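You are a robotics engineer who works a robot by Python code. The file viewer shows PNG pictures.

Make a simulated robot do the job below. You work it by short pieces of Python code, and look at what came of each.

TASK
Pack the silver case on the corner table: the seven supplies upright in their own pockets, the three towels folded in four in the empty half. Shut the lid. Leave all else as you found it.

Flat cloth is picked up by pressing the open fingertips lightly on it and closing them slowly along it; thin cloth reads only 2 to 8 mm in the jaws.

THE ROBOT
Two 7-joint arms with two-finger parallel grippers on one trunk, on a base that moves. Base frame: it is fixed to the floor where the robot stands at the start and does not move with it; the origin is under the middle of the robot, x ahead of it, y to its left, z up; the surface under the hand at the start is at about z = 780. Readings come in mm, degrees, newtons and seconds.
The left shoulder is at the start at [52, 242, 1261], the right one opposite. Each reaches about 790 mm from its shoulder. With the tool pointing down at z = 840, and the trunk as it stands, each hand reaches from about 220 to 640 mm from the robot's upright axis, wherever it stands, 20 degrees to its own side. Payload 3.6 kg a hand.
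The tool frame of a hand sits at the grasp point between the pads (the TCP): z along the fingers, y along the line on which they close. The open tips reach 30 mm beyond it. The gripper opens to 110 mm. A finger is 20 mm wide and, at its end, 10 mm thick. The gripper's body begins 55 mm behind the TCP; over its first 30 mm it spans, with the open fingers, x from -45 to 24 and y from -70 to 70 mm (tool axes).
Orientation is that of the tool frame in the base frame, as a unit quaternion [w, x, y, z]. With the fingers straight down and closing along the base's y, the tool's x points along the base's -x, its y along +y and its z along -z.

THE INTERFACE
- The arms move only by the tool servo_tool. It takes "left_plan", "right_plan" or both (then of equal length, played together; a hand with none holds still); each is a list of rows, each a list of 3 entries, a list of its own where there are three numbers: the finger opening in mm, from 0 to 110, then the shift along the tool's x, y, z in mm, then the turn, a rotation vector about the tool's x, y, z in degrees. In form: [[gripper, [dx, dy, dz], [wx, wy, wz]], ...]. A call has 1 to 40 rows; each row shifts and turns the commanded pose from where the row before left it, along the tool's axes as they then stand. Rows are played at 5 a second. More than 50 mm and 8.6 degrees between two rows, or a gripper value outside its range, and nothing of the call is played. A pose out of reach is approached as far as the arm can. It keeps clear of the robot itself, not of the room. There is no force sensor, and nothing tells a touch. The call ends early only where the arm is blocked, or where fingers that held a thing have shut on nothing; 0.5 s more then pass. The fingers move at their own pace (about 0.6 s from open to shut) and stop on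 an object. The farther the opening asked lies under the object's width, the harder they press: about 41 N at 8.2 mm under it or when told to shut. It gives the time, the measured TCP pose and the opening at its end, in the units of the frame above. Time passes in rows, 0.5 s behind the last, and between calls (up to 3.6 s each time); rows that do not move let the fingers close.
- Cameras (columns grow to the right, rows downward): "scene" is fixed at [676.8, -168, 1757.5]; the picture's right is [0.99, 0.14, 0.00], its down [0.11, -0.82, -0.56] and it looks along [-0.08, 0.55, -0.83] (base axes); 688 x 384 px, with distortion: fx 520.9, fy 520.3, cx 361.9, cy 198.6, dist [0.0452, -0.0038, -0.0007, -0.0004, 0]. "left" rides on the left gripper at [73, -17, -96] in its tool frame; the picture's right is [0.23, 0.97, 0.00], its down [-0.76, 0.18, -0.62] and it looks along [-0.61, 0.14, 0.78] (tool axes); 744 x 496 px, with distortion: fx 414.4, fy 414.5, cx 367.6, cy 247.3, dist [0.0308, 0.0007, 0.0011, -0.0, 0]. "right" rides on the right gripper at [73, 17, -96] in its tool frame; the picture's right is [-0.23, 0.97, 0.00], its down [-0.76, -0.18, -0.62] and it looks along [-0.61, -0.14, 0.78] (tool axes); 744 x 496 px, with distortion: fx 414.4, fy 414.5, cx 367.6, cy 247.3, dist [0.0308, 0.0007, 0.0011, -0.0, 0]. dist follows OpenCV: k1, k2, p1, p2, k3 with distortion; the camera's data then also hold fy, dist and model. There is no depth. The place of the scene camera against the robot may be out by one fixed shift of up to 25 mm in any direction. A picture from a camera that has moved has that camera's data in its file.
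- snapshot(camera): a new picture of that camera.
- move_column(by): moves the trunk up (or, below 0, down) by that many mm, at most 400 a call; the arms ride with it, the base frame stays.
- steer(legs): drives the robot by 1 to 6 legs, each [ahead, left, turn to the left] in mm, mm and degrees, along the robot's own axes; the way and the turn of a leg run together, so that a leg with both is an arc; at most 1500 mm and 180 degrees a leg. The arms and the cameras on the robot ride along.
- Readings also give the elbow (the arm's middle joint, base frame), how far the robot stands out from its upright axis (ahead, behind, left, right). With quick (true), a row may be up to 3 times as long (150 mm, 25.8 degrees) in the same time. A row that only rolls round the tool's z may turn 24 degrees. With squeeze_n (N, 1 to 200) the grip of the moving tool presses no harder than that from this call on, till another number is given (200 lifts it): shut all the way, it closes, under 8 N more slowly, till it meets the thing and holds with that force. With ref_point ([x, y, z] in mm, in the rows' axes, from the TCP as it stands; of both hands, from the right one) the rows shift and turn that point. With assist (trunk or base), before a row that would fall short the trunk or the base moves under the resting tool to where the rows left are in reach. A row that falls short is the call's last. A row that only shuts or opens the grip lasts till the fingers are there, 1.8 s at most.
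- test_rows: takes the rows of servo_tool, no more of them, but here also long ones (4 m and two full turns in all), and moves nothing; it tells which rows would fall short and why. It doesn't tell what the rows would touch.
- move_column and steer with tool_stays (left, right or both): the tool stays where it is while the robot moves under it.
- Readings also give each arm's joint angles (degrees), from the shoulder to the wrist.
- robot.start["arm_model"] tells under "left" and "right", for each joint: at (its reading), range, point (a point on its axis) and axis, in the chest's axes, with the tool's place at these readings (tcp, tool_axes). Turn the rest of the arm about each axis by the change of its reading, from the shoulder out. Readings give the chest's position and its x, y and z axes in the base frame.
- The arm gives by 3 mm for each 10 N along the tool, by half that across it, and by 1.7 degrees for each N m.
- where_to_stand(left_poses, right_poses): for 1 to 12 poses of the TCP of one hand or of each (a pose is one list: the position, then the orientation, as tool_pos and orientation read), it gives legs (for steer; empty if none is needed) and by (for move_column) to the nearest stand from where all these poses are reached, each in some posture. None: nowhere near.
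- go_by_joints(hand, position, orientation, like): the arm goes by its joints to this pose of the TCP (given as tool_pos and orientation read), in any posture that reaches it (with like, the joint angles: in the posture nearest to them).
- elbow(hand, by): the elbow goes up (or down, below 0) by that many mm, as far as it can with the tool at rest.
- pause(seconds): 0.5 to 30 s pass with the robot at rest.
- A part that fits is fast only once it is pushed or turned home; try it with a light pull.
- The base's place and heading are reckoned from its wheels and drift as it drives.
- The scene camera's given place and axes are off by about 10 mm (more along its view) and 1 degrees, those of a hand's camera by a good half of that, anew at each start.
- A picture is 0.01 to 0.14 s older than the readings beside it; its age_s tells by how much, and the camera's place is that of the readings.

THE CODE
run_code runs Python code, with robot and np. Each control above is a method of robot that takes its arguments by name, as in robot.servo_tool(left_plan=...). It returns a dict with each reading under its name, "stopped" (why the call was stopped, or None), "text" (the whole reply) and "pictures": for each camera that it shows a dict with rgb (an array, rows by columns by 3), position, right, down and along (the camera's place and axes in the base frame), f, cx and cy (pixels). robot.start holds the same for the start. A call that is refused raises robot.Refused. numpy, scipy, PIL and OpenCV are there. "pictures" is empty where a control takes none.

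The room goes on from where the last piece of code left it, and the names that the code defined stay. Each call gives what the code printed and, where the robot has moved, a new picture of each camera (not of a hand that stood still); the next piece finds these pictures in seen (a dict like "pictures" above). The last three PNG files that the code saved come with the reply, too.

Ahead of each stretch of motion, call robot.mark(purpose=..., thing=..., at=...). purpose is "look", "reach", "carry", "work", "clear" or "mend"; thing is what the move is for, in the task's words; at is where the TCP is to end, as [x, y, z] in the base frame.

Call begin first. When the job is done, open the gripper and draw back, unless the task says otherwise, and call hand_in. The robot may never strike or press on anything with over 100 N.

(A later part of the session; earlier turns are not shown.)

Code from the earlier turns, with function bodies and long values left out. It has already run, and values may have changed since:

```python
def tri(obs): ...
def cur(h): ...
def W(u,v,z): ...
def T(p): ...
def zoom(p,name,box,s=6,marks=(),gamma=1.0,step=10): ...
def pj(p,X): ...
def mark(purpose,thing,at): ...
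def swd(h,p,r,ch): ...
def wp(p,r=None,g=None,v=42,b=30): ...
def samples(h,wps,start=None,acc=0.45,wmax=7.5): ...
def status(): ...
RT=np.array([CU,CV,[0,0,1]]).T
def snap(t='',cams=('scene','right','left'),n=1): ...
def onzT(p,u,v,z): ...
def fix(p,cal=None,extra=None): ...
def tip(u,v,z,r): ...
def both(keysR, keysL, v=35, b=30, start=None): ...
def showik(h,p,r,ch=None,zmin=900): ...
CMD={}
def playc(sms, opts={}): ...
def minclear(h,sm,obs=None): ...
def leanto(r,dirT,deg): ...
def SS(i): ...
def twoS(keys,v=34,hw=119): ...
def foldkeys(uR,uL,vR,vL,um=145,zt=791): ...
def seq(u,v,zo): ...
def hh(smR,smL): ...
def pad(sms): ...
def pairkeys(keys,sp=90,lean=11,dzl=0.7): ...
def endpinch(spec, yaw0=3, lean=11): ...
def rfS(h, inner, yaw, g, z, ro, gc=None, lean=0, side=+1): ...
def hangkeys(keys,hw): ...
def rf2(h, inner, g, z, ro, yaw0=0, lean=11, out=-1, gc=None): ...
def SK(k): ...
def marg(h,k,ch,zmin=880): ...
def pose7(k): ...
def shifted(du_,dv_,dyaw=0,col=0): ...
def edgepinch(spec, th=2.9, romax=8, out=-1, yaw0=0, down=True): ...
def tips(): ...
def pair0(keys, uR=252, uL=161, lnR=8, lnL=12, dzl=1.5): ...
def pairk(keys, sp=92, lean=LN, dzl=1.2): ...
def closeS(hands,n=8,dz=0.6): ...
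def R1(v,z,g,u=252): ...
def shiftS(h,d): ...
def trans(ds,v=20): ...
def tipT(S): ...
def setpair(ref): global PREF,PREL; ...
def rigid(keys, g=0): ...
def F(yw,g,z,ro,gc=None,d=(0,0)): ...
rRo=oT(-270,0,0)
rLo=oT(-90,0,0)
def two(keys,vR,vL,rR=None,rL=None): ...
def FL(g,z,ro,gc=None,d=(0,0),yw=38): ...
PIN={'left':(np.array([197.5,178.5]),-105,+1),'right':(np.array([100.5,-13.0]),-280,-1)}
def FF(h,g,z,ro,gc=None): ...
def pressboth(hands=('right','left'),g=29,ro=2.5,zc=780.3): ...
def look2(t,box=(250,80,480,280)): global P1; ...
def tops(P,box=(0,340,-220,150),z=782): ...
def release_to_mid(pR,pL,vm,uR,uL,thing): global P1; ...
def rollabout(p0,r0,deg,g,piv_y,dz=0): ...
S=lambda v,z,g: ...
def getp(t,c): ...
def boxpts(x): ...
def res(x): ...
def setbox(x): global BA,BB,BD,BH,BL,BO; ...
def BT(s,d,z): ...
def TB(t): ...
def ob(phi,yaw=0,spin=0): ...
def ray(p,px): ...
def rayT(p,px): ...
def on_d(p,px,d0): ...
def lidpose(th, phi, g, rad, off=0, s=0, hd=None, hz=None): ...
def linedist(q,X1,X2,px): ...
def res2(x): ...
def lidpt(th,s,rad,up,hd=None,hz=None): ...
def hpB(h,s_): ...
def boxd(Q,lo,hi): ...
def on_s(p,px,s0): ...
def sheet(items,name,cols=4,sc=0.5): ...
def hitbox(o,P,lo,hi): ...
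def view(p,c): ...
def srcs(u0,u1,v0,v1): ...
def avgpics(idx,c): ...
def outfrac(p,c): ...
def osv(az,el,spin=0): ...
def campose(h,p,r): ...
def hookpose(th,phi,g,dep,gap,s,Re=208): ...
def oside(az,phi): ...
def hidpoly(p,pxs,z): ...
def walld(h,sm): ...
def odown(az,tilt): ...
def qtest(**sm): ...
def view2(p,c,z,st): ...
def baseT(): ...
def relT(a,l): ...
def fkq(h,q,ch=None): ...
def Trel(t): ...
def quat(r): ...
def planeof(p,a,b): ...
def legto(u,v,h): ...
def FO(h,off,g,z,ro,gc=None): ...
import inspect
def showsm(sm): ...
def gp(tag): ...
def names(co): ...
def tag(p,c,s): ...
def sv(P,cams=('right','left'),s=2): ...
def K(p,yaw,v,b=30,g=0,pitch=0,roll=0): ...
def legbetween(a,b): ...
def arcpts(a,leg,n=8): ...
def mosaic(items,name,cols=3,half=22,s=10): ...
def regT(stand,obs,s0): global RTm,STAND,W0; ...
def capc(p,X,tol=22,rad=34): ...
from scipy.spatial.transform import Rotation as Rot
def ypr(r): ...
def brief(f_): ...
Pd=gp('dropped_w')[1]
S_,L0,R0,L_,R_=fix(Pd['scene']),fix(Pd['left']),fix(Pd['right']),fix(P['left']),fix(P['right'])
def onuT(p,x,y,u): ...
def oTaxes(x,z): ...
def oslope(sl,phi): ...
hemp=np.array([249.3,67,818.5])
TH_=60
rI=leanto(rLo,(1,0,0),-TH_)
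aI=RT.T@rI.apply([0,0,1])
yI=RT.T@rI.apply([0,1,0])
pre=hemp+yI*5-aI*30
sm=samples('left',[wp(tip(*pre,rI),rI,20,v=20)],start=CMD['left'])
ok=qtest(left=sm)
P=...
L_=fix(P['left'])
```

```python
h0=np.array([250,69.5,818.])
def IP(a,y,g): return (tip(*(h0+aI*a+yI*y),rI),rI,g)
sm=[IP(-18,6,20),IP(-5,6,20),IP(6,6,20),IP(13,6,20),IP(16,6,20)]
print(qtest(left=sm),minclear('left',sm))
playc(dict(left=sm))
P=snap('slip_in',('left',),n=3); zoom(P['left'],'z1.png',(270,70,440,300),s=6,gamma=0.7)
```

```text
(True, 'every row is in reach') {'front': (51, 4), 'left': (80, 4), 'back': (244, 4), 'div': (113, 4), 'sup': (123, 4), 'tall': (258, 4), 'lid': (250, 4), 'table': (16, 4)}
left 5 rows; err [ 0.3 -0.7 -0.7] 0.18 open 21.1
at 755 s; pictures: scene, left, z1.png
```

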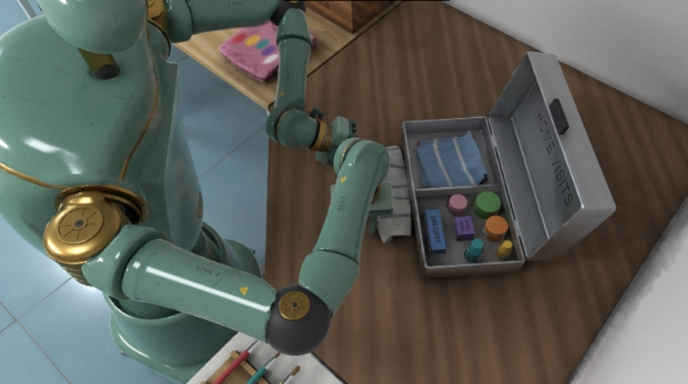

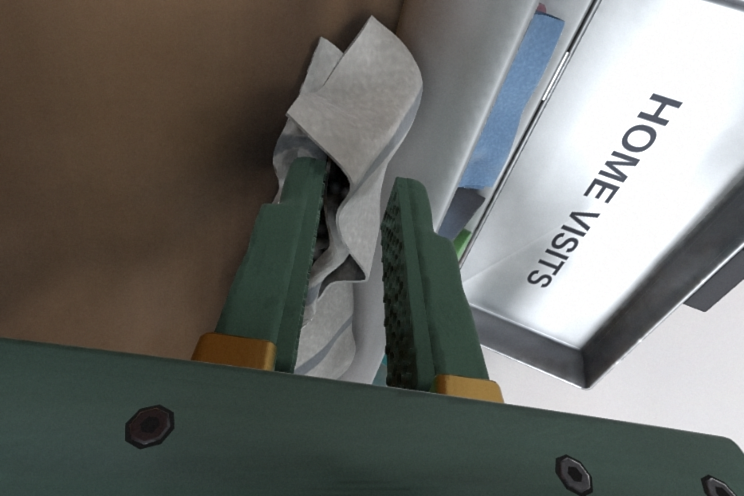

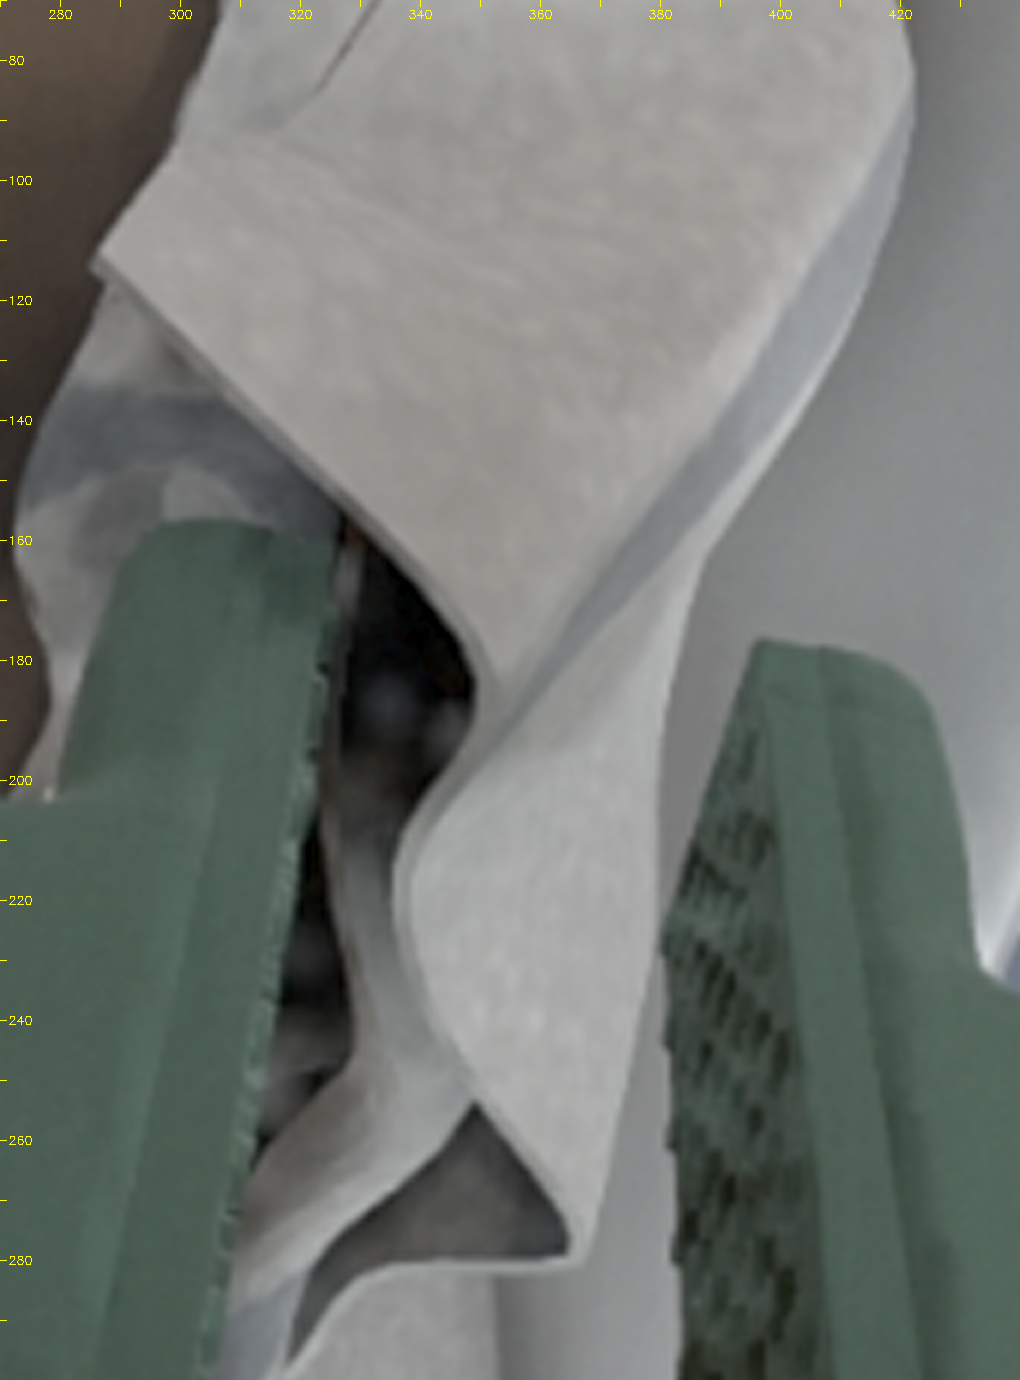

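```python
L2_=fix(P['left']); pc,rc=cur('left')
def toTool(X): return rc.inv().apply(X-pc)
for nm_,(a_,b_,c_) in dict(B=((308,58),(716,202),(285.5,113.5)),sh=((357,118),(734,255),(350,186)),s1=((351,135),(720,266),(345,200)),hmin=((345,150),(709,277),(336,217)),peak=((370,206),(705,336),(366,280)),l2f=((339,178),(691,301),(329,243))).items():
    q_=tri([(L_,*a_),(L0,*b_),(L2_,*c_)]); print(nm_,np.round(T(q_[0]),1),np.round(q_[1],1),'tool',np.round(toTool(q_[0]),1))
for x_ in (10,-10):
    for y_ in (-10.5,10.5):
        for z_ in (30,20): print((x_,y_,z_),np.round(np.ravel(pj(L2_,pc+rc.apply([x_,y_,z_])))[:2],1),end='; ')
        print()
```

```text
B [243.5  94.7 799.5] [0.7 1.5 1. ] tool [ 25.9 -24.8  17.2]
sh [250.3  79.8 819.2] [0.5 1.4 0.9] tool [11.  -4.3 13.2]
s1 [254.3  71.1 816.1] [0.4 2.2 1.9] tool [ 2.3 -5.  18.1]
hmin [258.   61.8 812.9] [0.7 1.9 1.2] tool [-7.  -5.9 22.9]
peak [268.6  35.1 825.8] [1.6 2.4 0.9] tool [-33.8  10.6  25.5]
l2f [269.4  40.9 806.7] [1.2 2.3 1.2] tool [-28.   -5.5  35.8]
(10, -10.5, 30) [329.7 159.4]; (10, -10.5, 20) [327.1 174.9]; 
(10, 10.5, 30) [394.6 173.4]; (10, 10.5, 20) [396.1 189.4]; 
(-10, -10.5, 30) [319.5 211.8]; (-10, -10.5, 20) [316.6 228.8]; 
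(-10, 10.5, 30) [379.1 223.5]; (-10, 10.5, 20) [379.7 240.9];
at 755 s; pictures: none, as the robot has not moved
```

```python
sm=[IP(18.5,5.5,14),IP(19,5,6),IP(19,5,0),IP(19,5,0)]
playc(dict(left=sm))
P=snap('slip_shut',('left',),n=3); zoom(P['left'],'z1.png',(270,70,440,300),s=5,gamma=0.7)
```

```text
left 4 rows; err [ 0.1 -0.4 -0.5] 0.27 open 2.0
at 756 s; pictures: scene, left, z1.png
```

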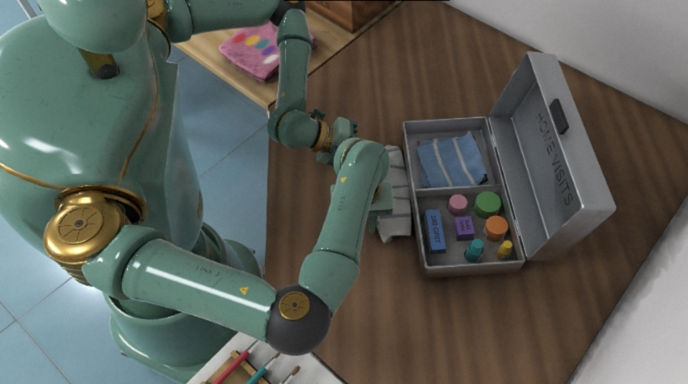

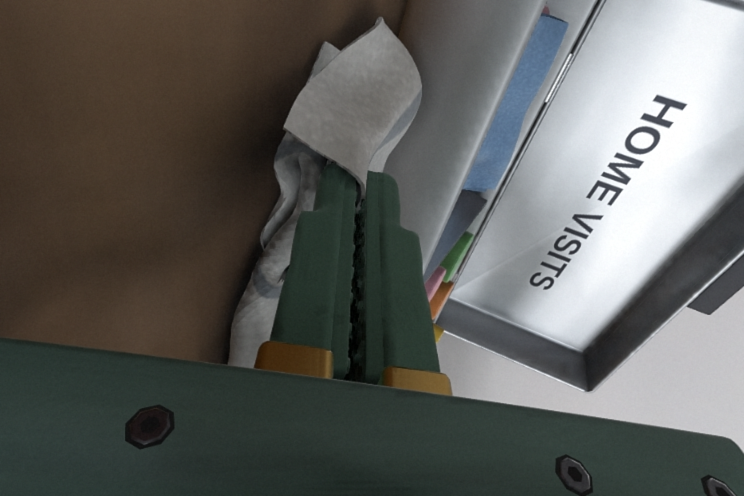

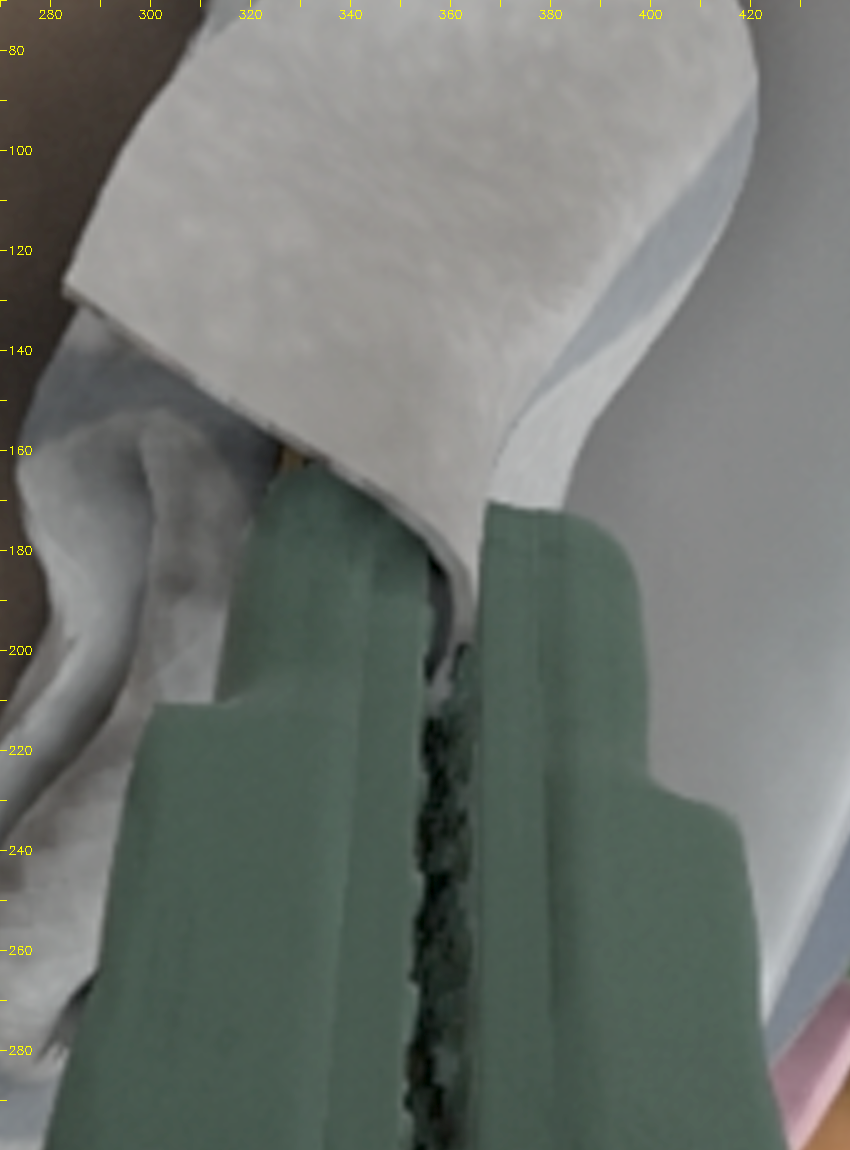

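```python
def olean(yaw,th):
    # yaw about z (deg, relative to standard hang), fingers leaning forward by th
    return lambda base: Rot.from_euler('z',yaw,degrees=True)*leanto(base,(1,0,0),-th)
rL2=olean(15,28)(rLo); rR2=olean(20,58)(rRo)
kL=[((232,72,838),leanto(rLo,(1,0,0),-52),0,18,20),((152,84,878),rL2,0,24,30)]
kR=[((205,-132,850),olean(6,18)(rRo),26,18,20),((196,-112,846),rR2,20,24,30)]
sm=both(kR,kL,start=CMD)
print([round(s_[2]) for s_ in sm['left']],[round(s_[2]) for s_ in sm['right']])
ok=qtest(**sm); print(ok,minclear('left',sm['left']),minclear('right',sm['right']),min(hh(sm['right'],sm['left'])))
if ok[0]:
    mark('mend','third towel',(152,84,905)); playc(sm); status()
    P=snap('slipR_pre',('scene','left','right'),n=3); sv(P,('right','left'))
```

```text
[0, 0, 0, 0, 0, 0, 0, 0, 0, 0, 0, 0] [29, 28, 27, 26, 25, 24, 23, 22, 21, 21, 20, 20]
(False, 'right hand would fall short: row 8, 9, 10, 11 (row 8: joint 5, 7 at its end (1 is at the shoulder); short by 5.0 mm and 4.0 degrees; another posture of the arm reaches the last pose; with assist the robot looks for a place from which the rows are in reach)') {'front': (56, 0), 'left': (83, 0), 'back': (249, 0), 'div': (115, 0), 'sup': (126, 0), 'tall': (261, 0), 'lid': (255, 0), 'table': (16, 0)} {'front': (94, 0), 'left': (263, 0), 'back': (261, 0), 'div': (128, 0), 'sup': (98, 0), 'tall': (148, 0), 'lid': (265, 0), 'table': (48, 11)} 113
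at 756 s; pictures: scene
```

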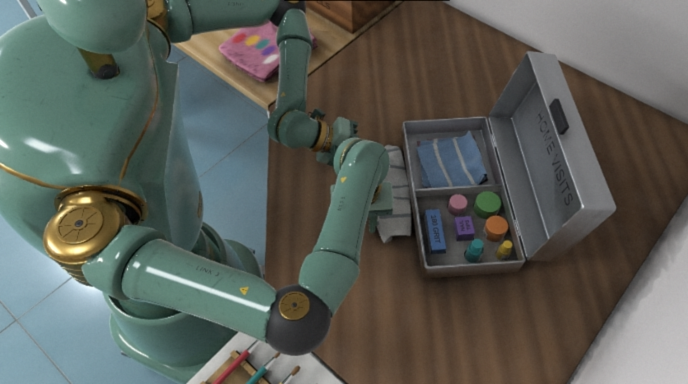

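```python
am=robot.start['arm_model']
for h_ in ('right','left'):
    js=am[h_]['joints'] if 'joints' in am[h_] else am[h_]
    try: print(h_,[j['range'] for j in js])
    except Exception as ex: print(js.keys())
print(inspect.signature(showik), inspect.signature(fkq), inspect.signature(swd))
for yaw in (-20,0,20):
    row=[]
    for th in (30,40,50,60):
        r_=olean(yaw,th)(rRo)
        s_=samples('right',[wp(tip(230,-100,825,r_),r_,20,v=30)],start=CMD['right'])
        ok=qtest(right=s_); row.append((th,ok[0] if ok[0] else ok[1][24:110]))
    print(yaw,row)
```

```text
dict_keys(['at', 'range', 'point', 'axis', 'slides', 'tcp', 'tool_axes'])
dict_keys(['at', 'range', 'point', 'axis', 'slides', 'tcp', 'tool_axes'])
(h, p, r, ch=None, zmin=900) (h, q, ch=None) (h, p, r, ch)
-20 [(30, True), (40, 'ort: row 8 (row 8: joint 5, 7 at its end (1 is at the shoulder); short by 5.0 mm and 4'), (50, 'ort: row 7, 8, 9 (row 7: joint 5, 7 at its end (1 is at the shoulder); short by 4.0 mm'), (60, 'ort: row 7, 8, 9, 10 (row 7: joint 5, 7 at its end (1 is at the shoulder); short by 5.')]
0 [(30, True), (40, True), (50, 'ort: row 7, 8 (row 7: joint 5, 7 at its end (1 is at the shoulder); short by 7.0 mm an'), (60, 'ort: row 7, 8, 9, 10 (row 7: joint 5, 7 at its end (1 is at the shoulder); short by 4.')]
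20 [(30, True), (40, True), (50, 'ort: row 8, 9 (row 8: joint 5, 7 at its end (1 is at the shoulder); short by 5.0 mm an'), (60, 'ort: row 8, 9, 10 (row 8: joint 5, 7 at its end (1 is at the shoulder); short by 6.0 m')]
at 756 s; pictures: scene
```

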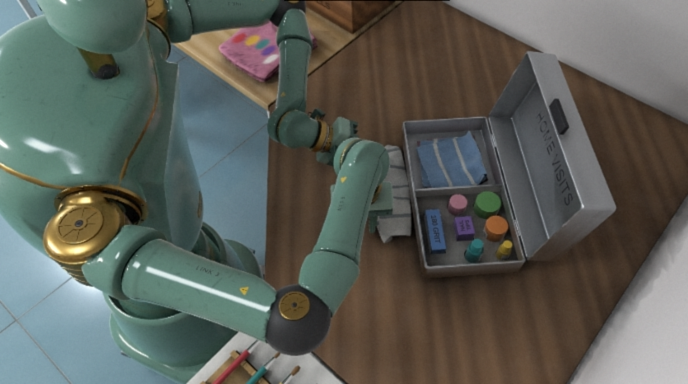

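```python
rR2=olean(20,36)(rRo)
kL=[((232,72,838),leanto(rLo,(1,0,0),-52),0,18,20),((140,84,882),rL2,0,24,30)]
kR=[((205,-136,850),olean(6,12)(rRo),28,18,20),((186,-122,848),rR2,26,24,30)]
sm=both(kR,kL,start=CMD)
print([round(s_[2]) for s_ in sm['left']],[round(s_[2]) for s_ in sm['right']])
ok=qtest(**sm); print(ok,minclear('left',sm['left']),minclear('right',sm['right']),min(hh(sm['right'],sm['left'])))
if ok[0]:
    mark('mend','third towel',(128,81,908)); playc(sm); status()
    P=snap('slipR_pre',('scene','left','right'),n=3); sv(P,('right','left'))
```

```text
[0, 0, 0, 0, 0, 0, 0, 0, 0, 0] [29, 29, 28, 28, 28, 27, 27, 26, 26, 26]
(True, 'every row is in reach') {'front': (57, 0), 'left': (84, 0), 'back': (250, 0), 'div': (116, 0), 'sup': (126, 0), 'tall': (262, 0), 'lid': (256, 0), 'table': (17, 0)} {'front': (94, 0), 'left': (263, 0), 'back': (261, 0), 'div': (129, 0), 'sup': (99, 0), 'tall': (148, 0), 'lid': (265, 0), 'table': (53, 9)} 118
right 10 rows; err [ 0.5 -0.1 -0.1] 0.04 open 26.9
left 10 rows; err [ 0.3 -0.1 -0.2] 0.23 open 2.0
right [ 170.  -128.1  872.2] yaw/pitch/roll [-110.   -0.   36.] open 26.9 q [ 106.   39. -108.  137. -164.   88.  154.] elb [  88. -446. 1095.]
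left [126.7  80.3 908.3] yaw/pitch/roll [ 75.1  -0.1 -27.8] open 2.0 q [ 105.   30.  -95.  137.  107. -125.   73.] elb [  89.  342. 1096.]
chest [-203.3  -38.4 1097.9] t 758.6
at 759 s; pictures: scene, right, left, v_right.png, v_left.png
```

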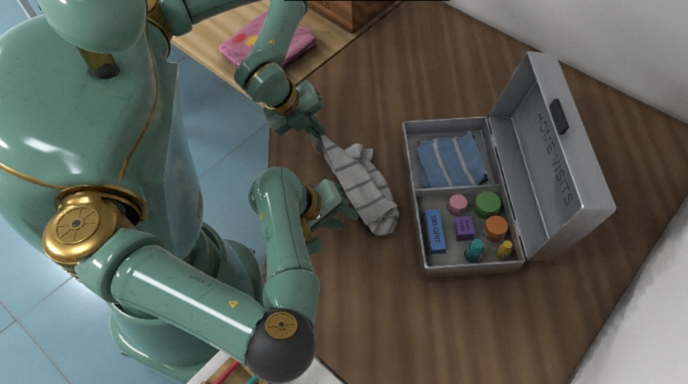

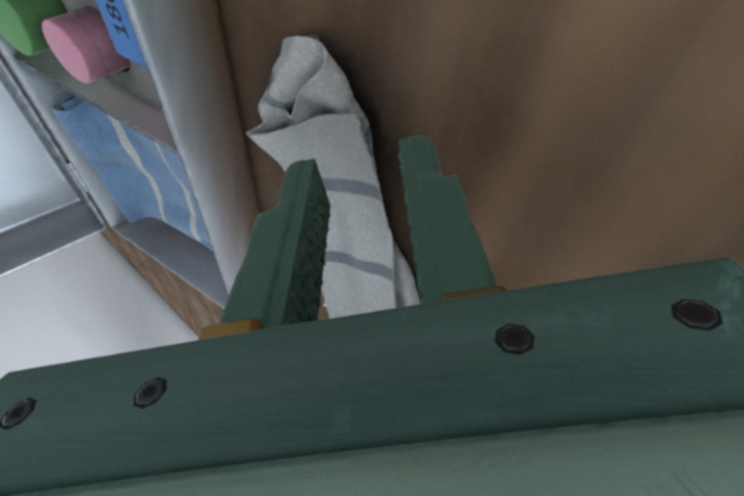

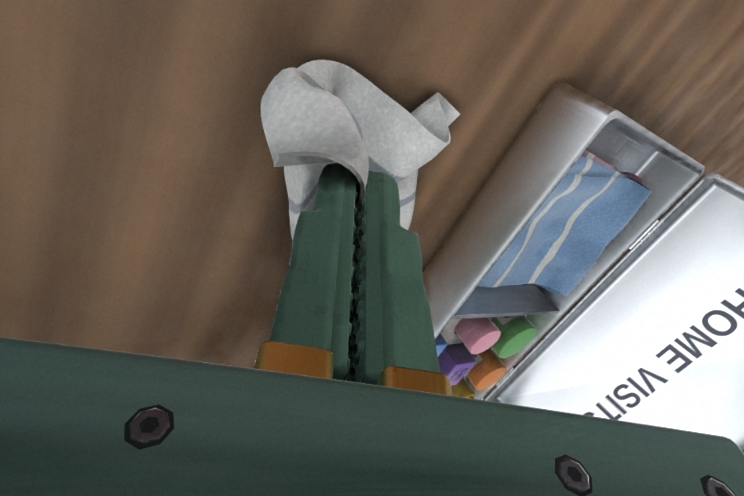

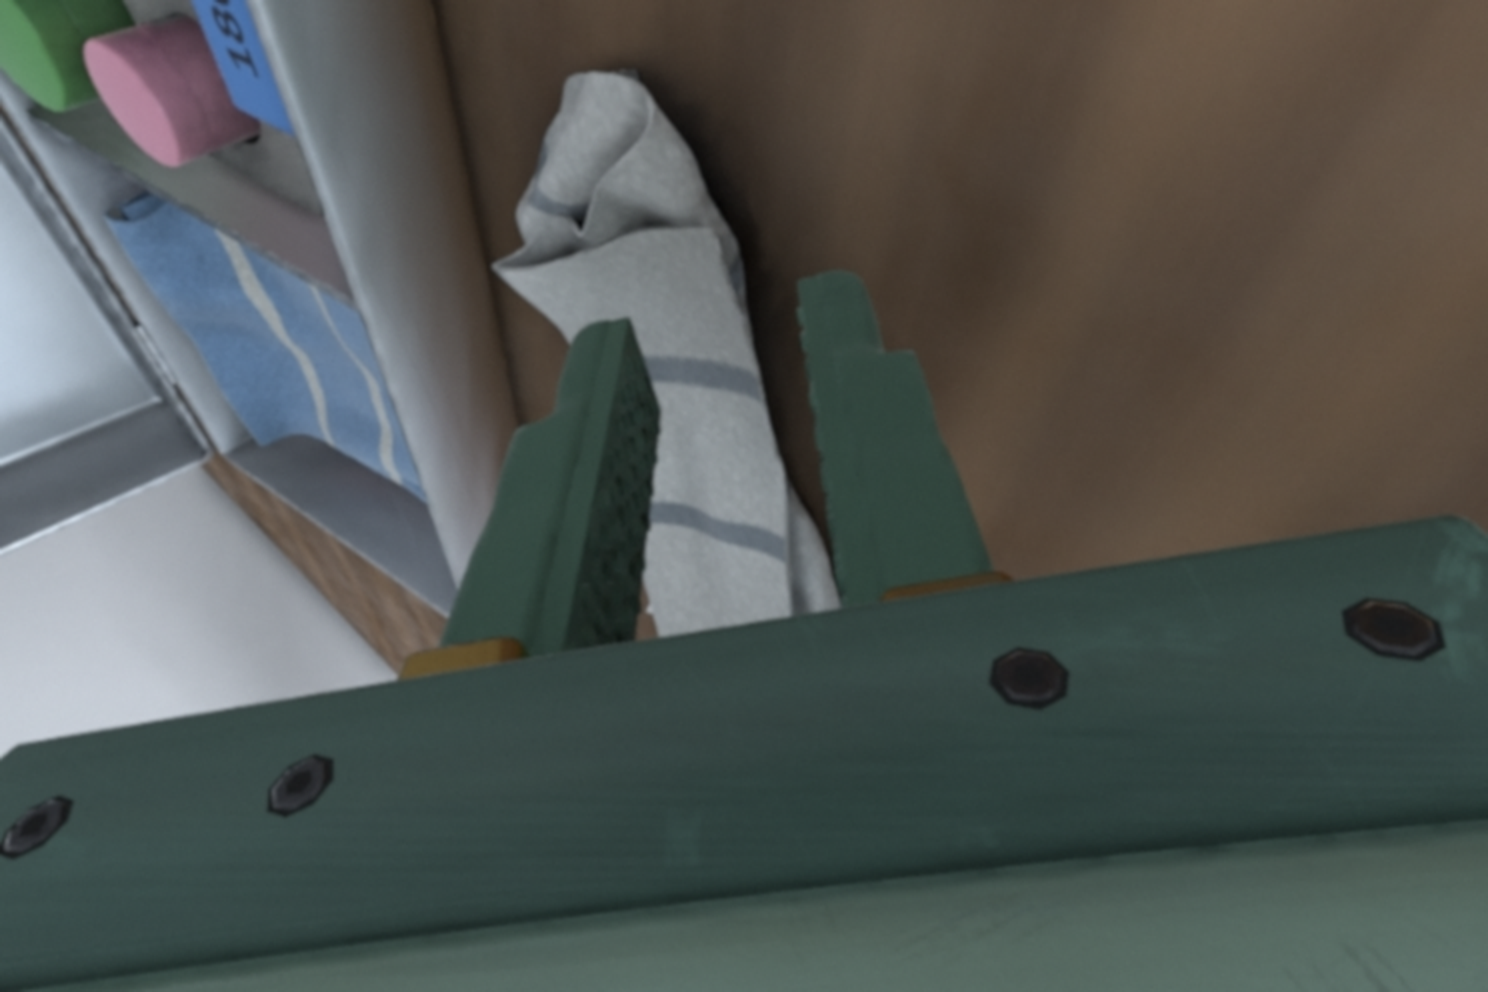

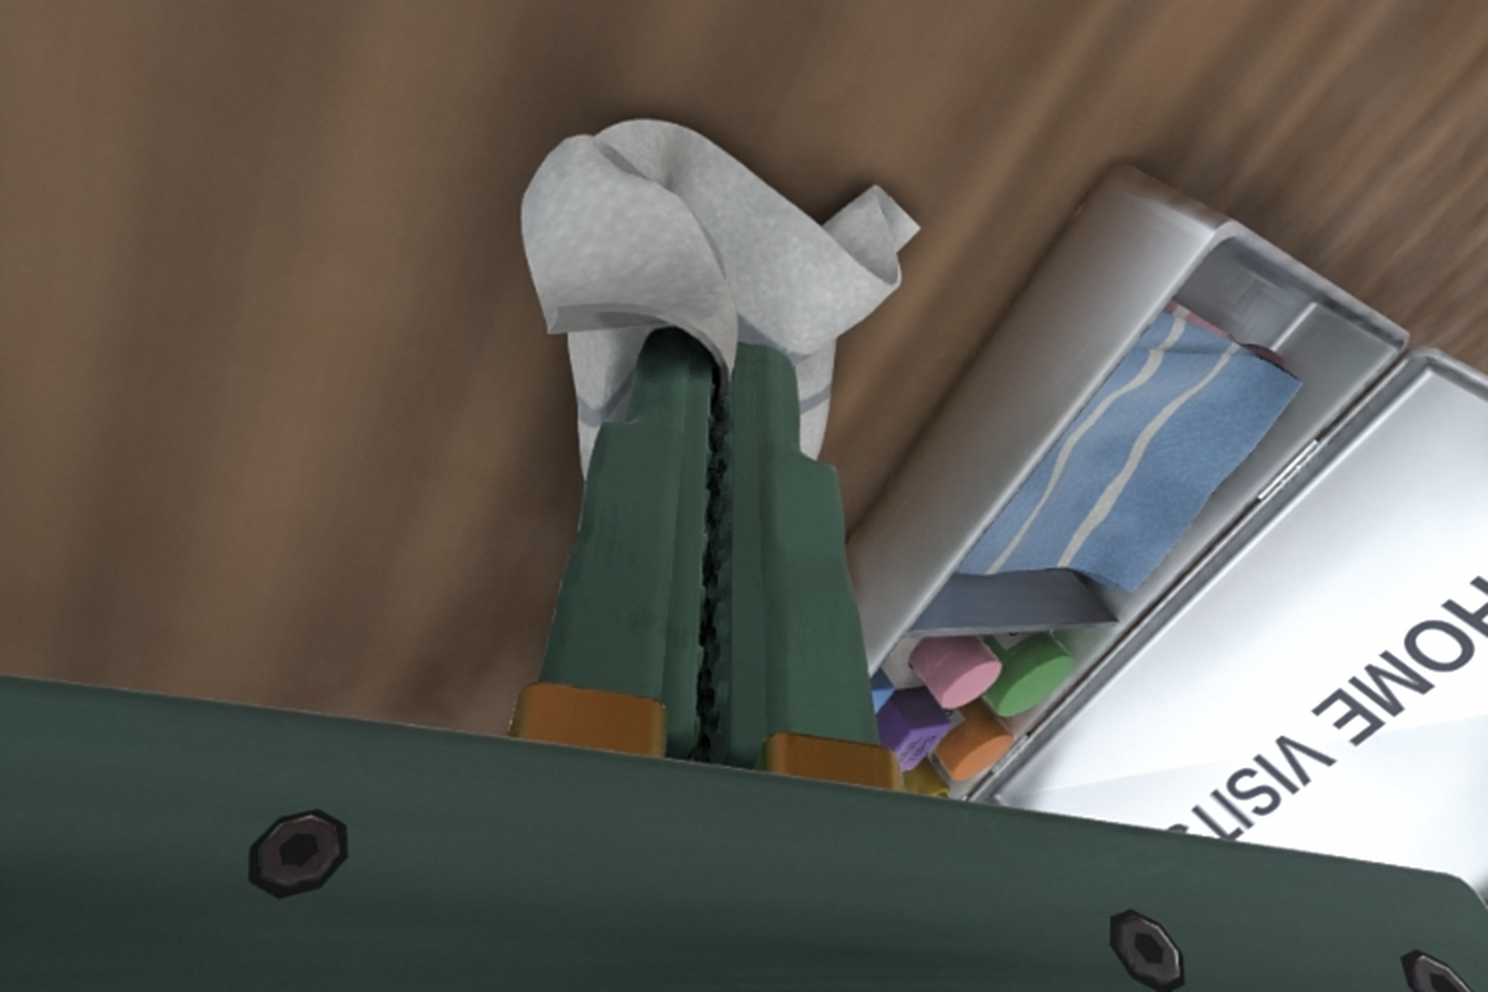

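```python
zoom(P['scene'],'z1.png',(305,125,410,245),s=11,gamma=0.8)
zoom(P['right'],'z2.png',(235,25,435,325),s=4.5,gamma=0.75)
```

```text
at 759 s; pictures: z1.png, z2.png
```

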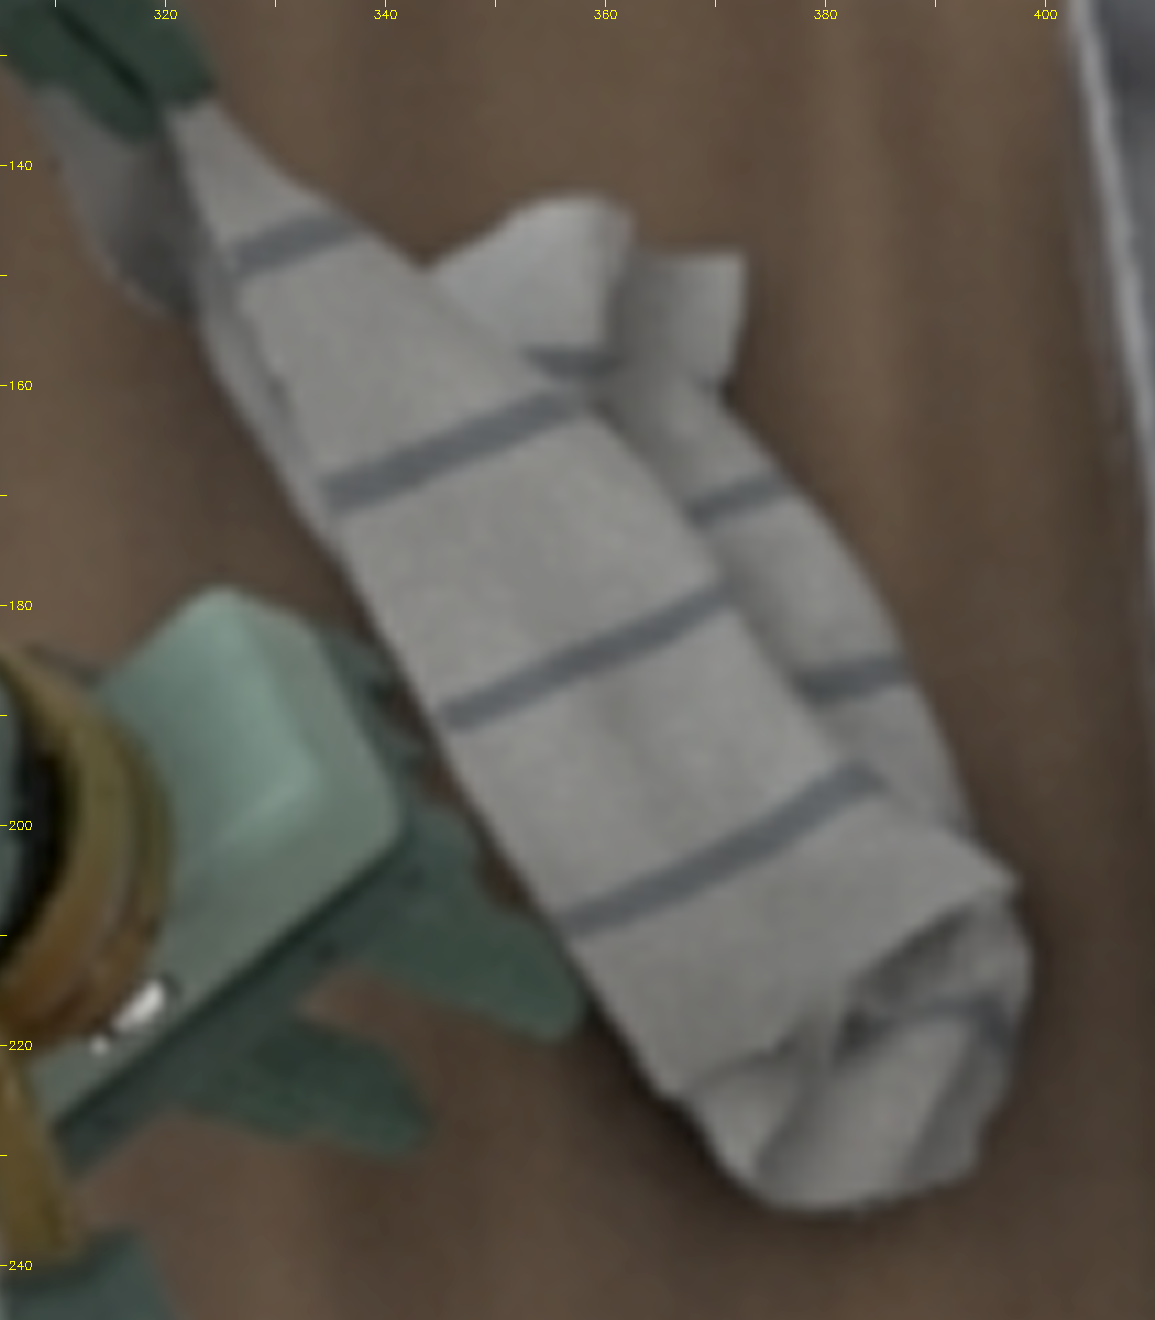

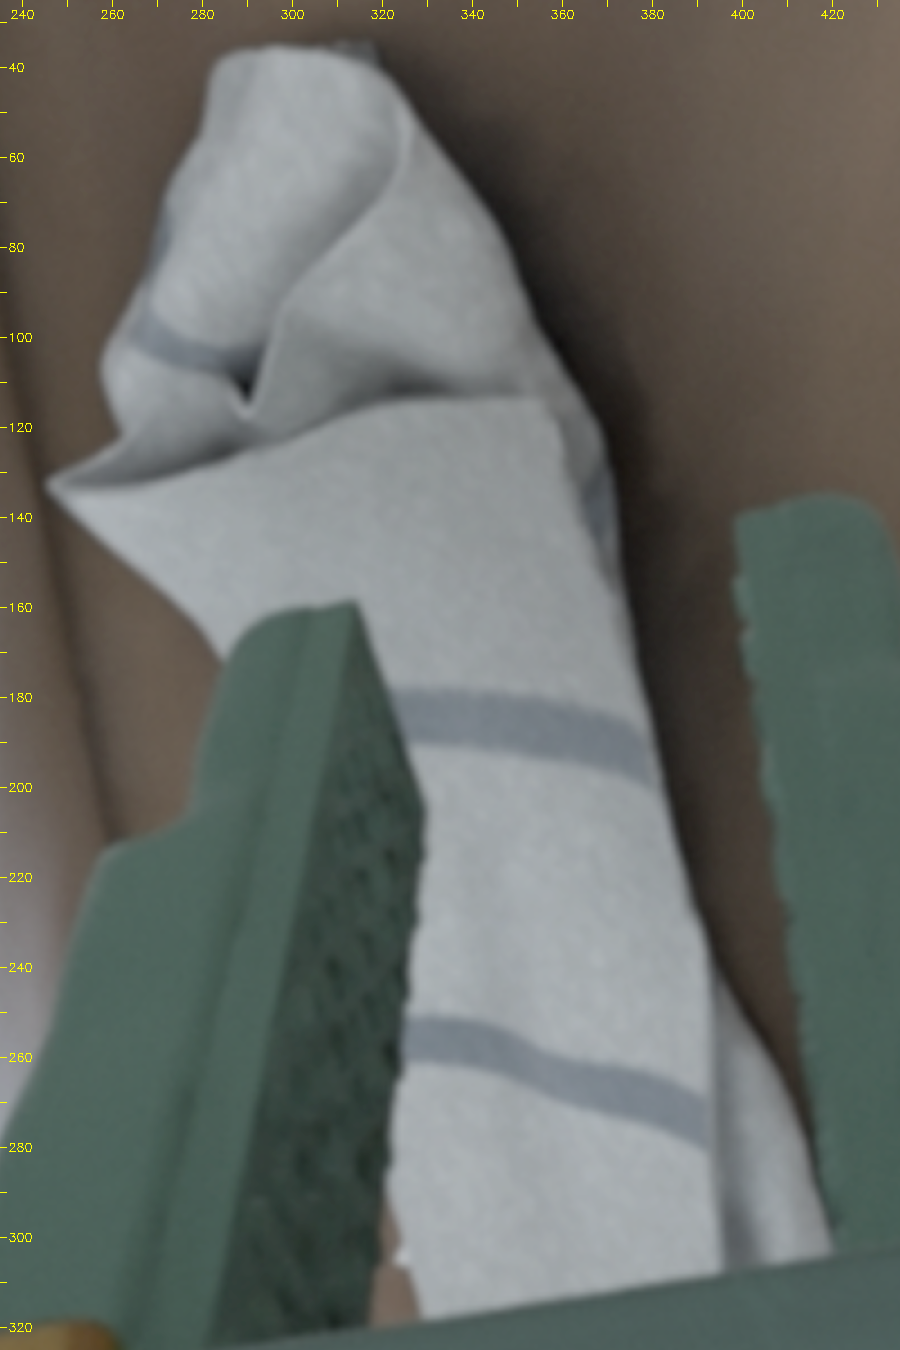

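```python
S_,R_=fix(P['scene']),fix(P['right'])
for nm_,(a_,b_) in dict(A=((365,224.5),(357.5,114)),s5=((356,209),(380.5,195.5)),s4=((345.3,190.5),(392.5,275)),fold=((397.5,205),(246,133)),tip=((376,234.5),(316,37))).items():
    q_=tri([(S_,*a_),(R_,*b_)]); print(nm_,np.round(T(q_[0]),1),np.round(q_[1],1))
for z_ in (785,792,800): print(z_,[np.round(onzT(P['right'],x_,y_,z_),1) for x_,y_ in ((369,122),(372,145),(352,95),(394,240),(418,295))])
print(T(R_['position']),T(S_['position']))
```

```text
A [ 218.9 -110.6  805.6] [0.8 0.8]
s5 [202.6 -70.2 804.7] [0.6 0.6]
s4 [182.7 -27.8 814.7] [1.3 1.3]
fold [292.  -69.6 809.8] [0.9 0.9]
tip [ 239.7 -137.9  808.1] [1.2 1.2]
785 [array([225.5, -94.1, 785. ]), array([222.5, -81.4, 785. ]), array([ 236.6, -104.7,  785. ]), array([200.3, -19.8, 785. ]), array([175.5,  20.1, 785. ])]
792 [array([221.1, -99.6, 792. ]), array([218.2, -87.4, 792. ]), array([ 231.7, -109.7,  792. ]), array([197. , -28.5, 792. ]), array([173.3,   9.5, 792. ])]
800 [array([ 216. , -105.8,  800. ]), array([213.4, -94.3, 800. ]), array([ 226.1, -115.3,  800. ]), array([193.3, -38.6, 800. ]), array([170.8,  -2.5, 800. ])]
[ 127.3 -215.8  941.4] [ 169.1 -652.1 1762.1]
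at 759 s; pictures: none, as the robot has not moved
```

```python
rL3=olean(20,12)(rLo)
sm=samples('left',[wp(tip(148,66,962,rL3),rL3,0,v=22)],start=CMD['left'])
ok=qtest(left=sm); print(ok,[round(s_[2]) for s_ in sm],min(hh([CMD['right']],sm)))
if ok[0]:
    mark('mend','third towel',(142,64,991)); playc(dict(left=sm)); status()
    P=snap('slipR_pre2',('scene','left','right'),n=3)
    zoom(P['scene'],'z1.png',(300,95,410,245),s=9,gamma=0.8)
    zoom(P['right'],'z2.png',(215,25,455,325),s=4.5,gamma=0.75)
```

```text
(True, 'every row is in reach') [0, 0, 0, 0, 0, 0] 105
left 6 rows; err [-0.4 -0.2  0.2] 0.34 open 2.0
right [ 169.9 -128.2  872.1] yaw/pitch/roll [-110.    -0.    35.9] open 26.9 q [ 106.   39. -108.  137. -164.   88.  154.] elb [  88. -446. 1095.]
left [141.7  63.6 991.5] yaw/pitch/roll [ 69.9  -0.3 -11.9] open 2.0 q [ 116.   29.  -86.  122.  134. -120.   62.] elb [  84.  338. 1156.]
chest [-203.4  -38.4 1097.9] t 760.2
at 760 s; pictures: scene, left, z1.png, z2.png
```

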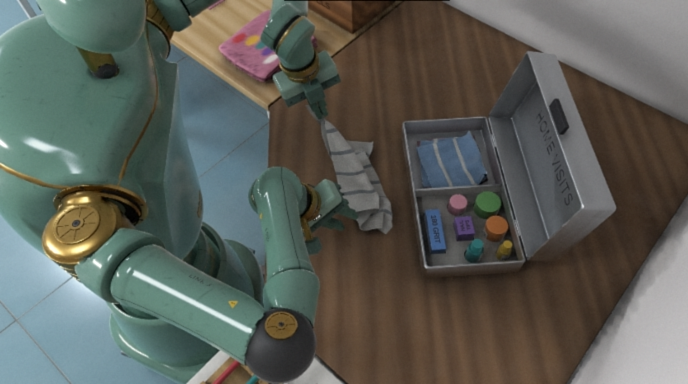

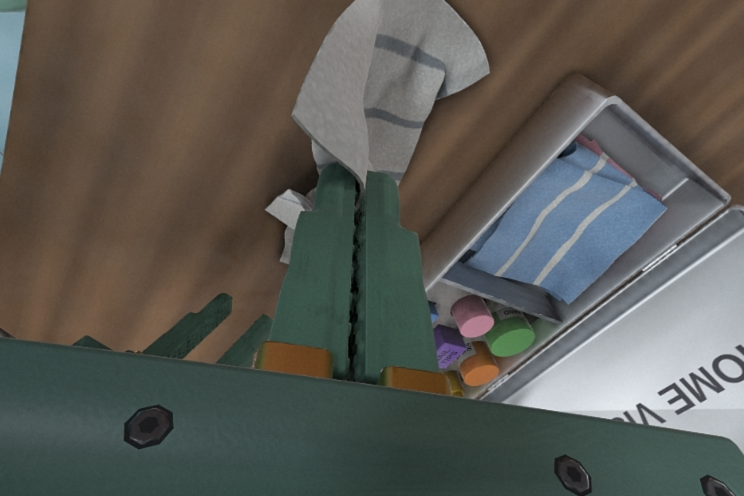

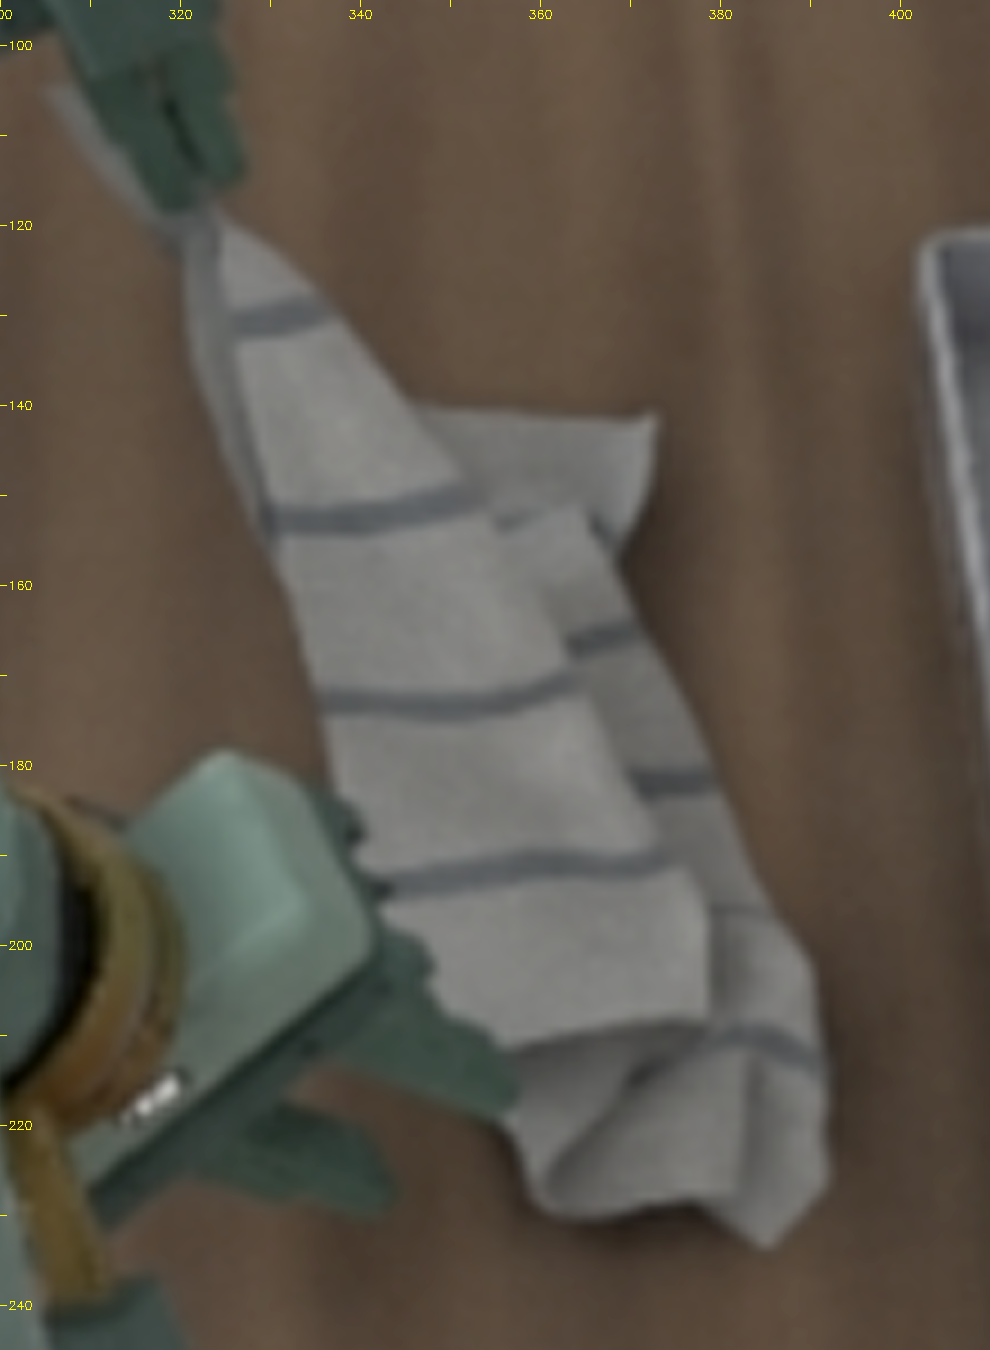

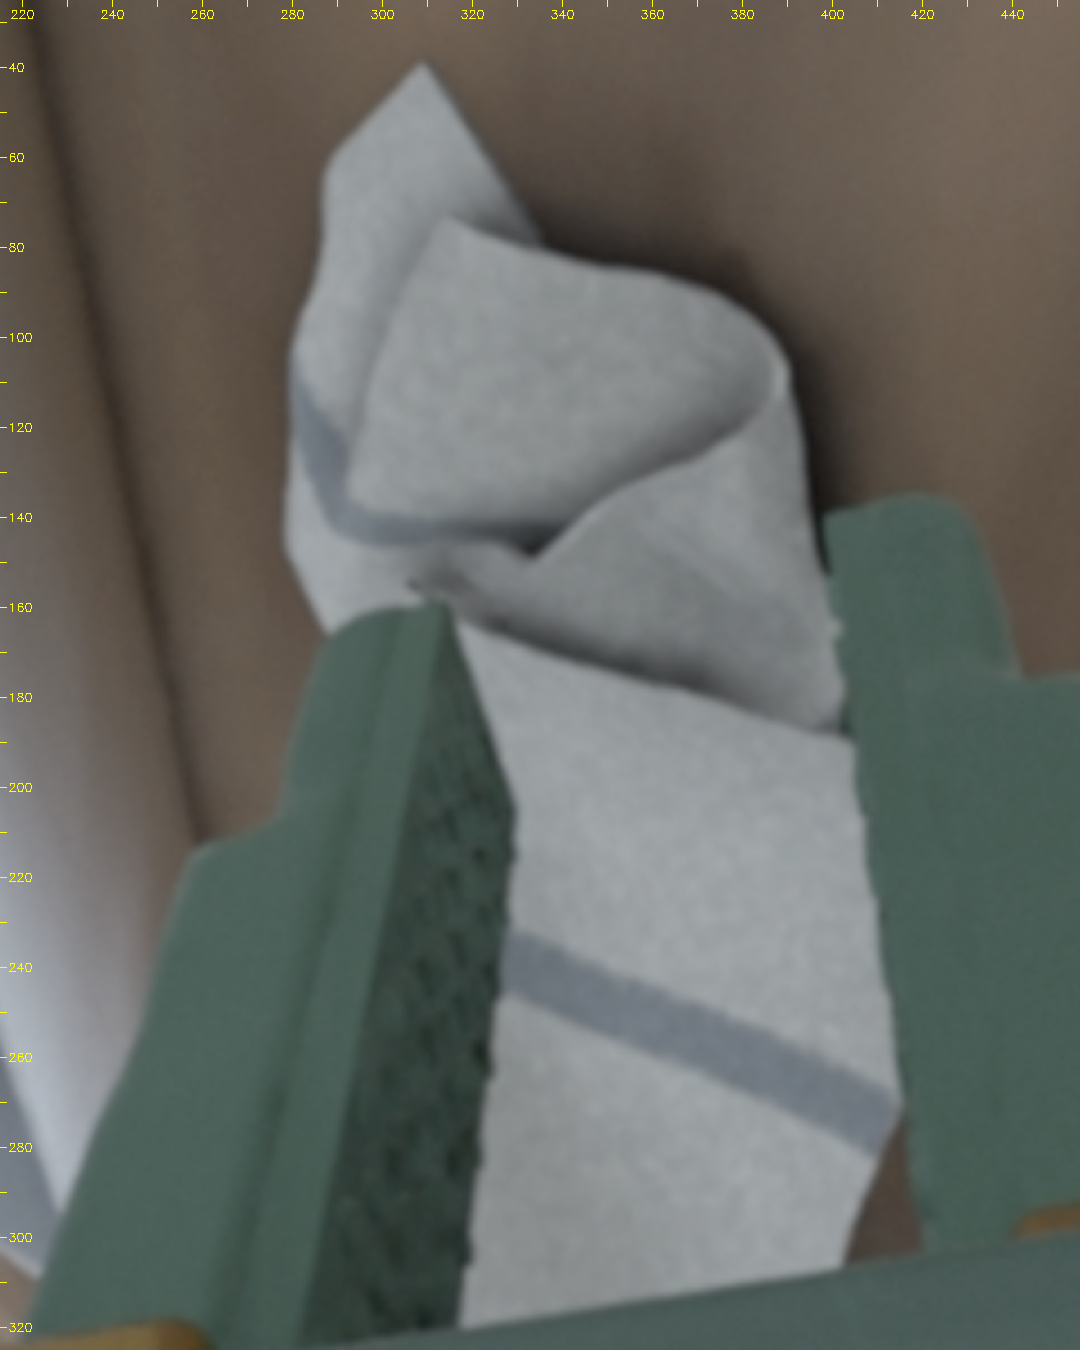

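```python
zoom(P['left'],'z1.png',(245,130,335,280),s=8,gamma=0.8)
S_,R_,L_=fix(P['scene']),fix(P['right']),fix(P['left'])
q_=tri([(S_,341.5,194),(R_,413,276)]); print('s5',np.round(T(q_[0]),1),q_[1], pj(L_,q_[0]))
for z_ in (795,805,815,825):
    X=onzT(P['left'],265,210,z_); print(z_,np.round(X,1),np.round(pj(R_,W(*X)),1),np.round(pj(S_,W(*X)),1))
q_=tri([(S_,378.5,208),(R_,306,155)]); print('fold',np.round(T(q_[0]),1),q_[1])
q_=tri([(S_,361,229),(R_,389,108)]); print('fold2',np.round(T(q_[0]),1),q_[1],pj(L_,q_[0]))
```

```text
s5 [172.9 -33.2 811.2] [0.13220080536121429, 0.13220080536129025] [[277.1 196.3]]
795 [175.1 -58.4 795. ] [[432.  225.6]] [[343.2 207.6]]
805 [172. -52. 805.] [[425.6 247.7]] [[341.6 202.8]]
815 [169.  -45.7 815. ] [[419.1 270.1]] [[339.9 198. ]]
825 [165.9 -39.4 825. ] [[412.6 292.9]] [[338.2 193. ]]
fold [251.1 -71.6 805.2] [0.8816908060087211, 0.8816908060088284]
fold2 [ 210.  -112.5  793. ] [0.42139567400408495, 0.421395674004139] [[275.6 266.7]]
at 760 s; pictures: z1.png
```

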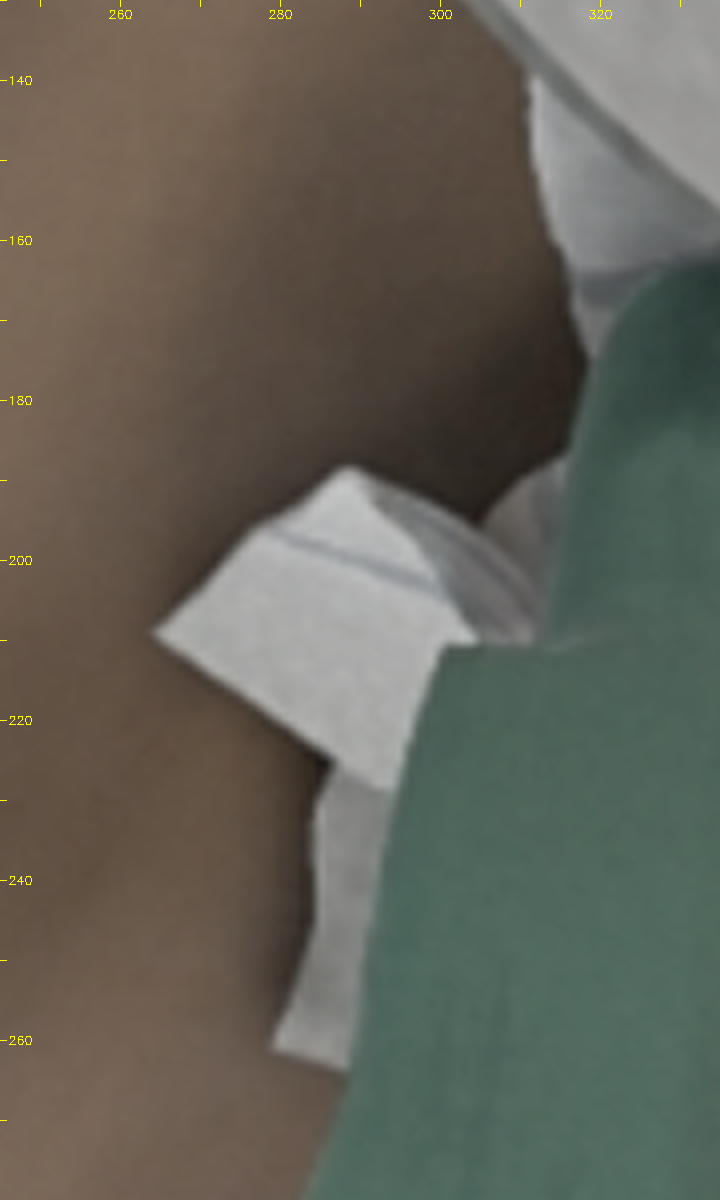

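```python
PIN['right']=(np.array([196.,-43.]),-270+6,-1)
pA,rA,_=FF('right',29,812,0)
print(np.round(tipT((pA,rA,29)),1), np.round(RT.T@rA.apply([0,1,0]),2), np.round(T(pA)+RT.T@rA.apply([0,-14.5,30]),1))
rL4=olean(14,10)(rLo)
tA=tipT((pA,rA,29))
kR=[((184,-78,838),olean(12,16)(rRo),28,20,20),(tuple(tA),rA,29,14,30)]
kL=[((140,88,930),rL3,0,20,20),((136,98,910),rL4,0,14,30)]
sm=both(kR,kL,start=CMD)
ok=qtest(**sm); print(ok,[round(s_[2]) for s_ in sm['left']],min(hh(sm['right'],sm['left'])))
```

```text
[181.6 -44.5 812. ] [-1.  -0.1  0. ] [196. -43. 812.]
(True, 'every row is in reach') [0, 0, 0, 0, 0, 0, 0, 0, 0] 60
at 760 s; pictures: scene
```

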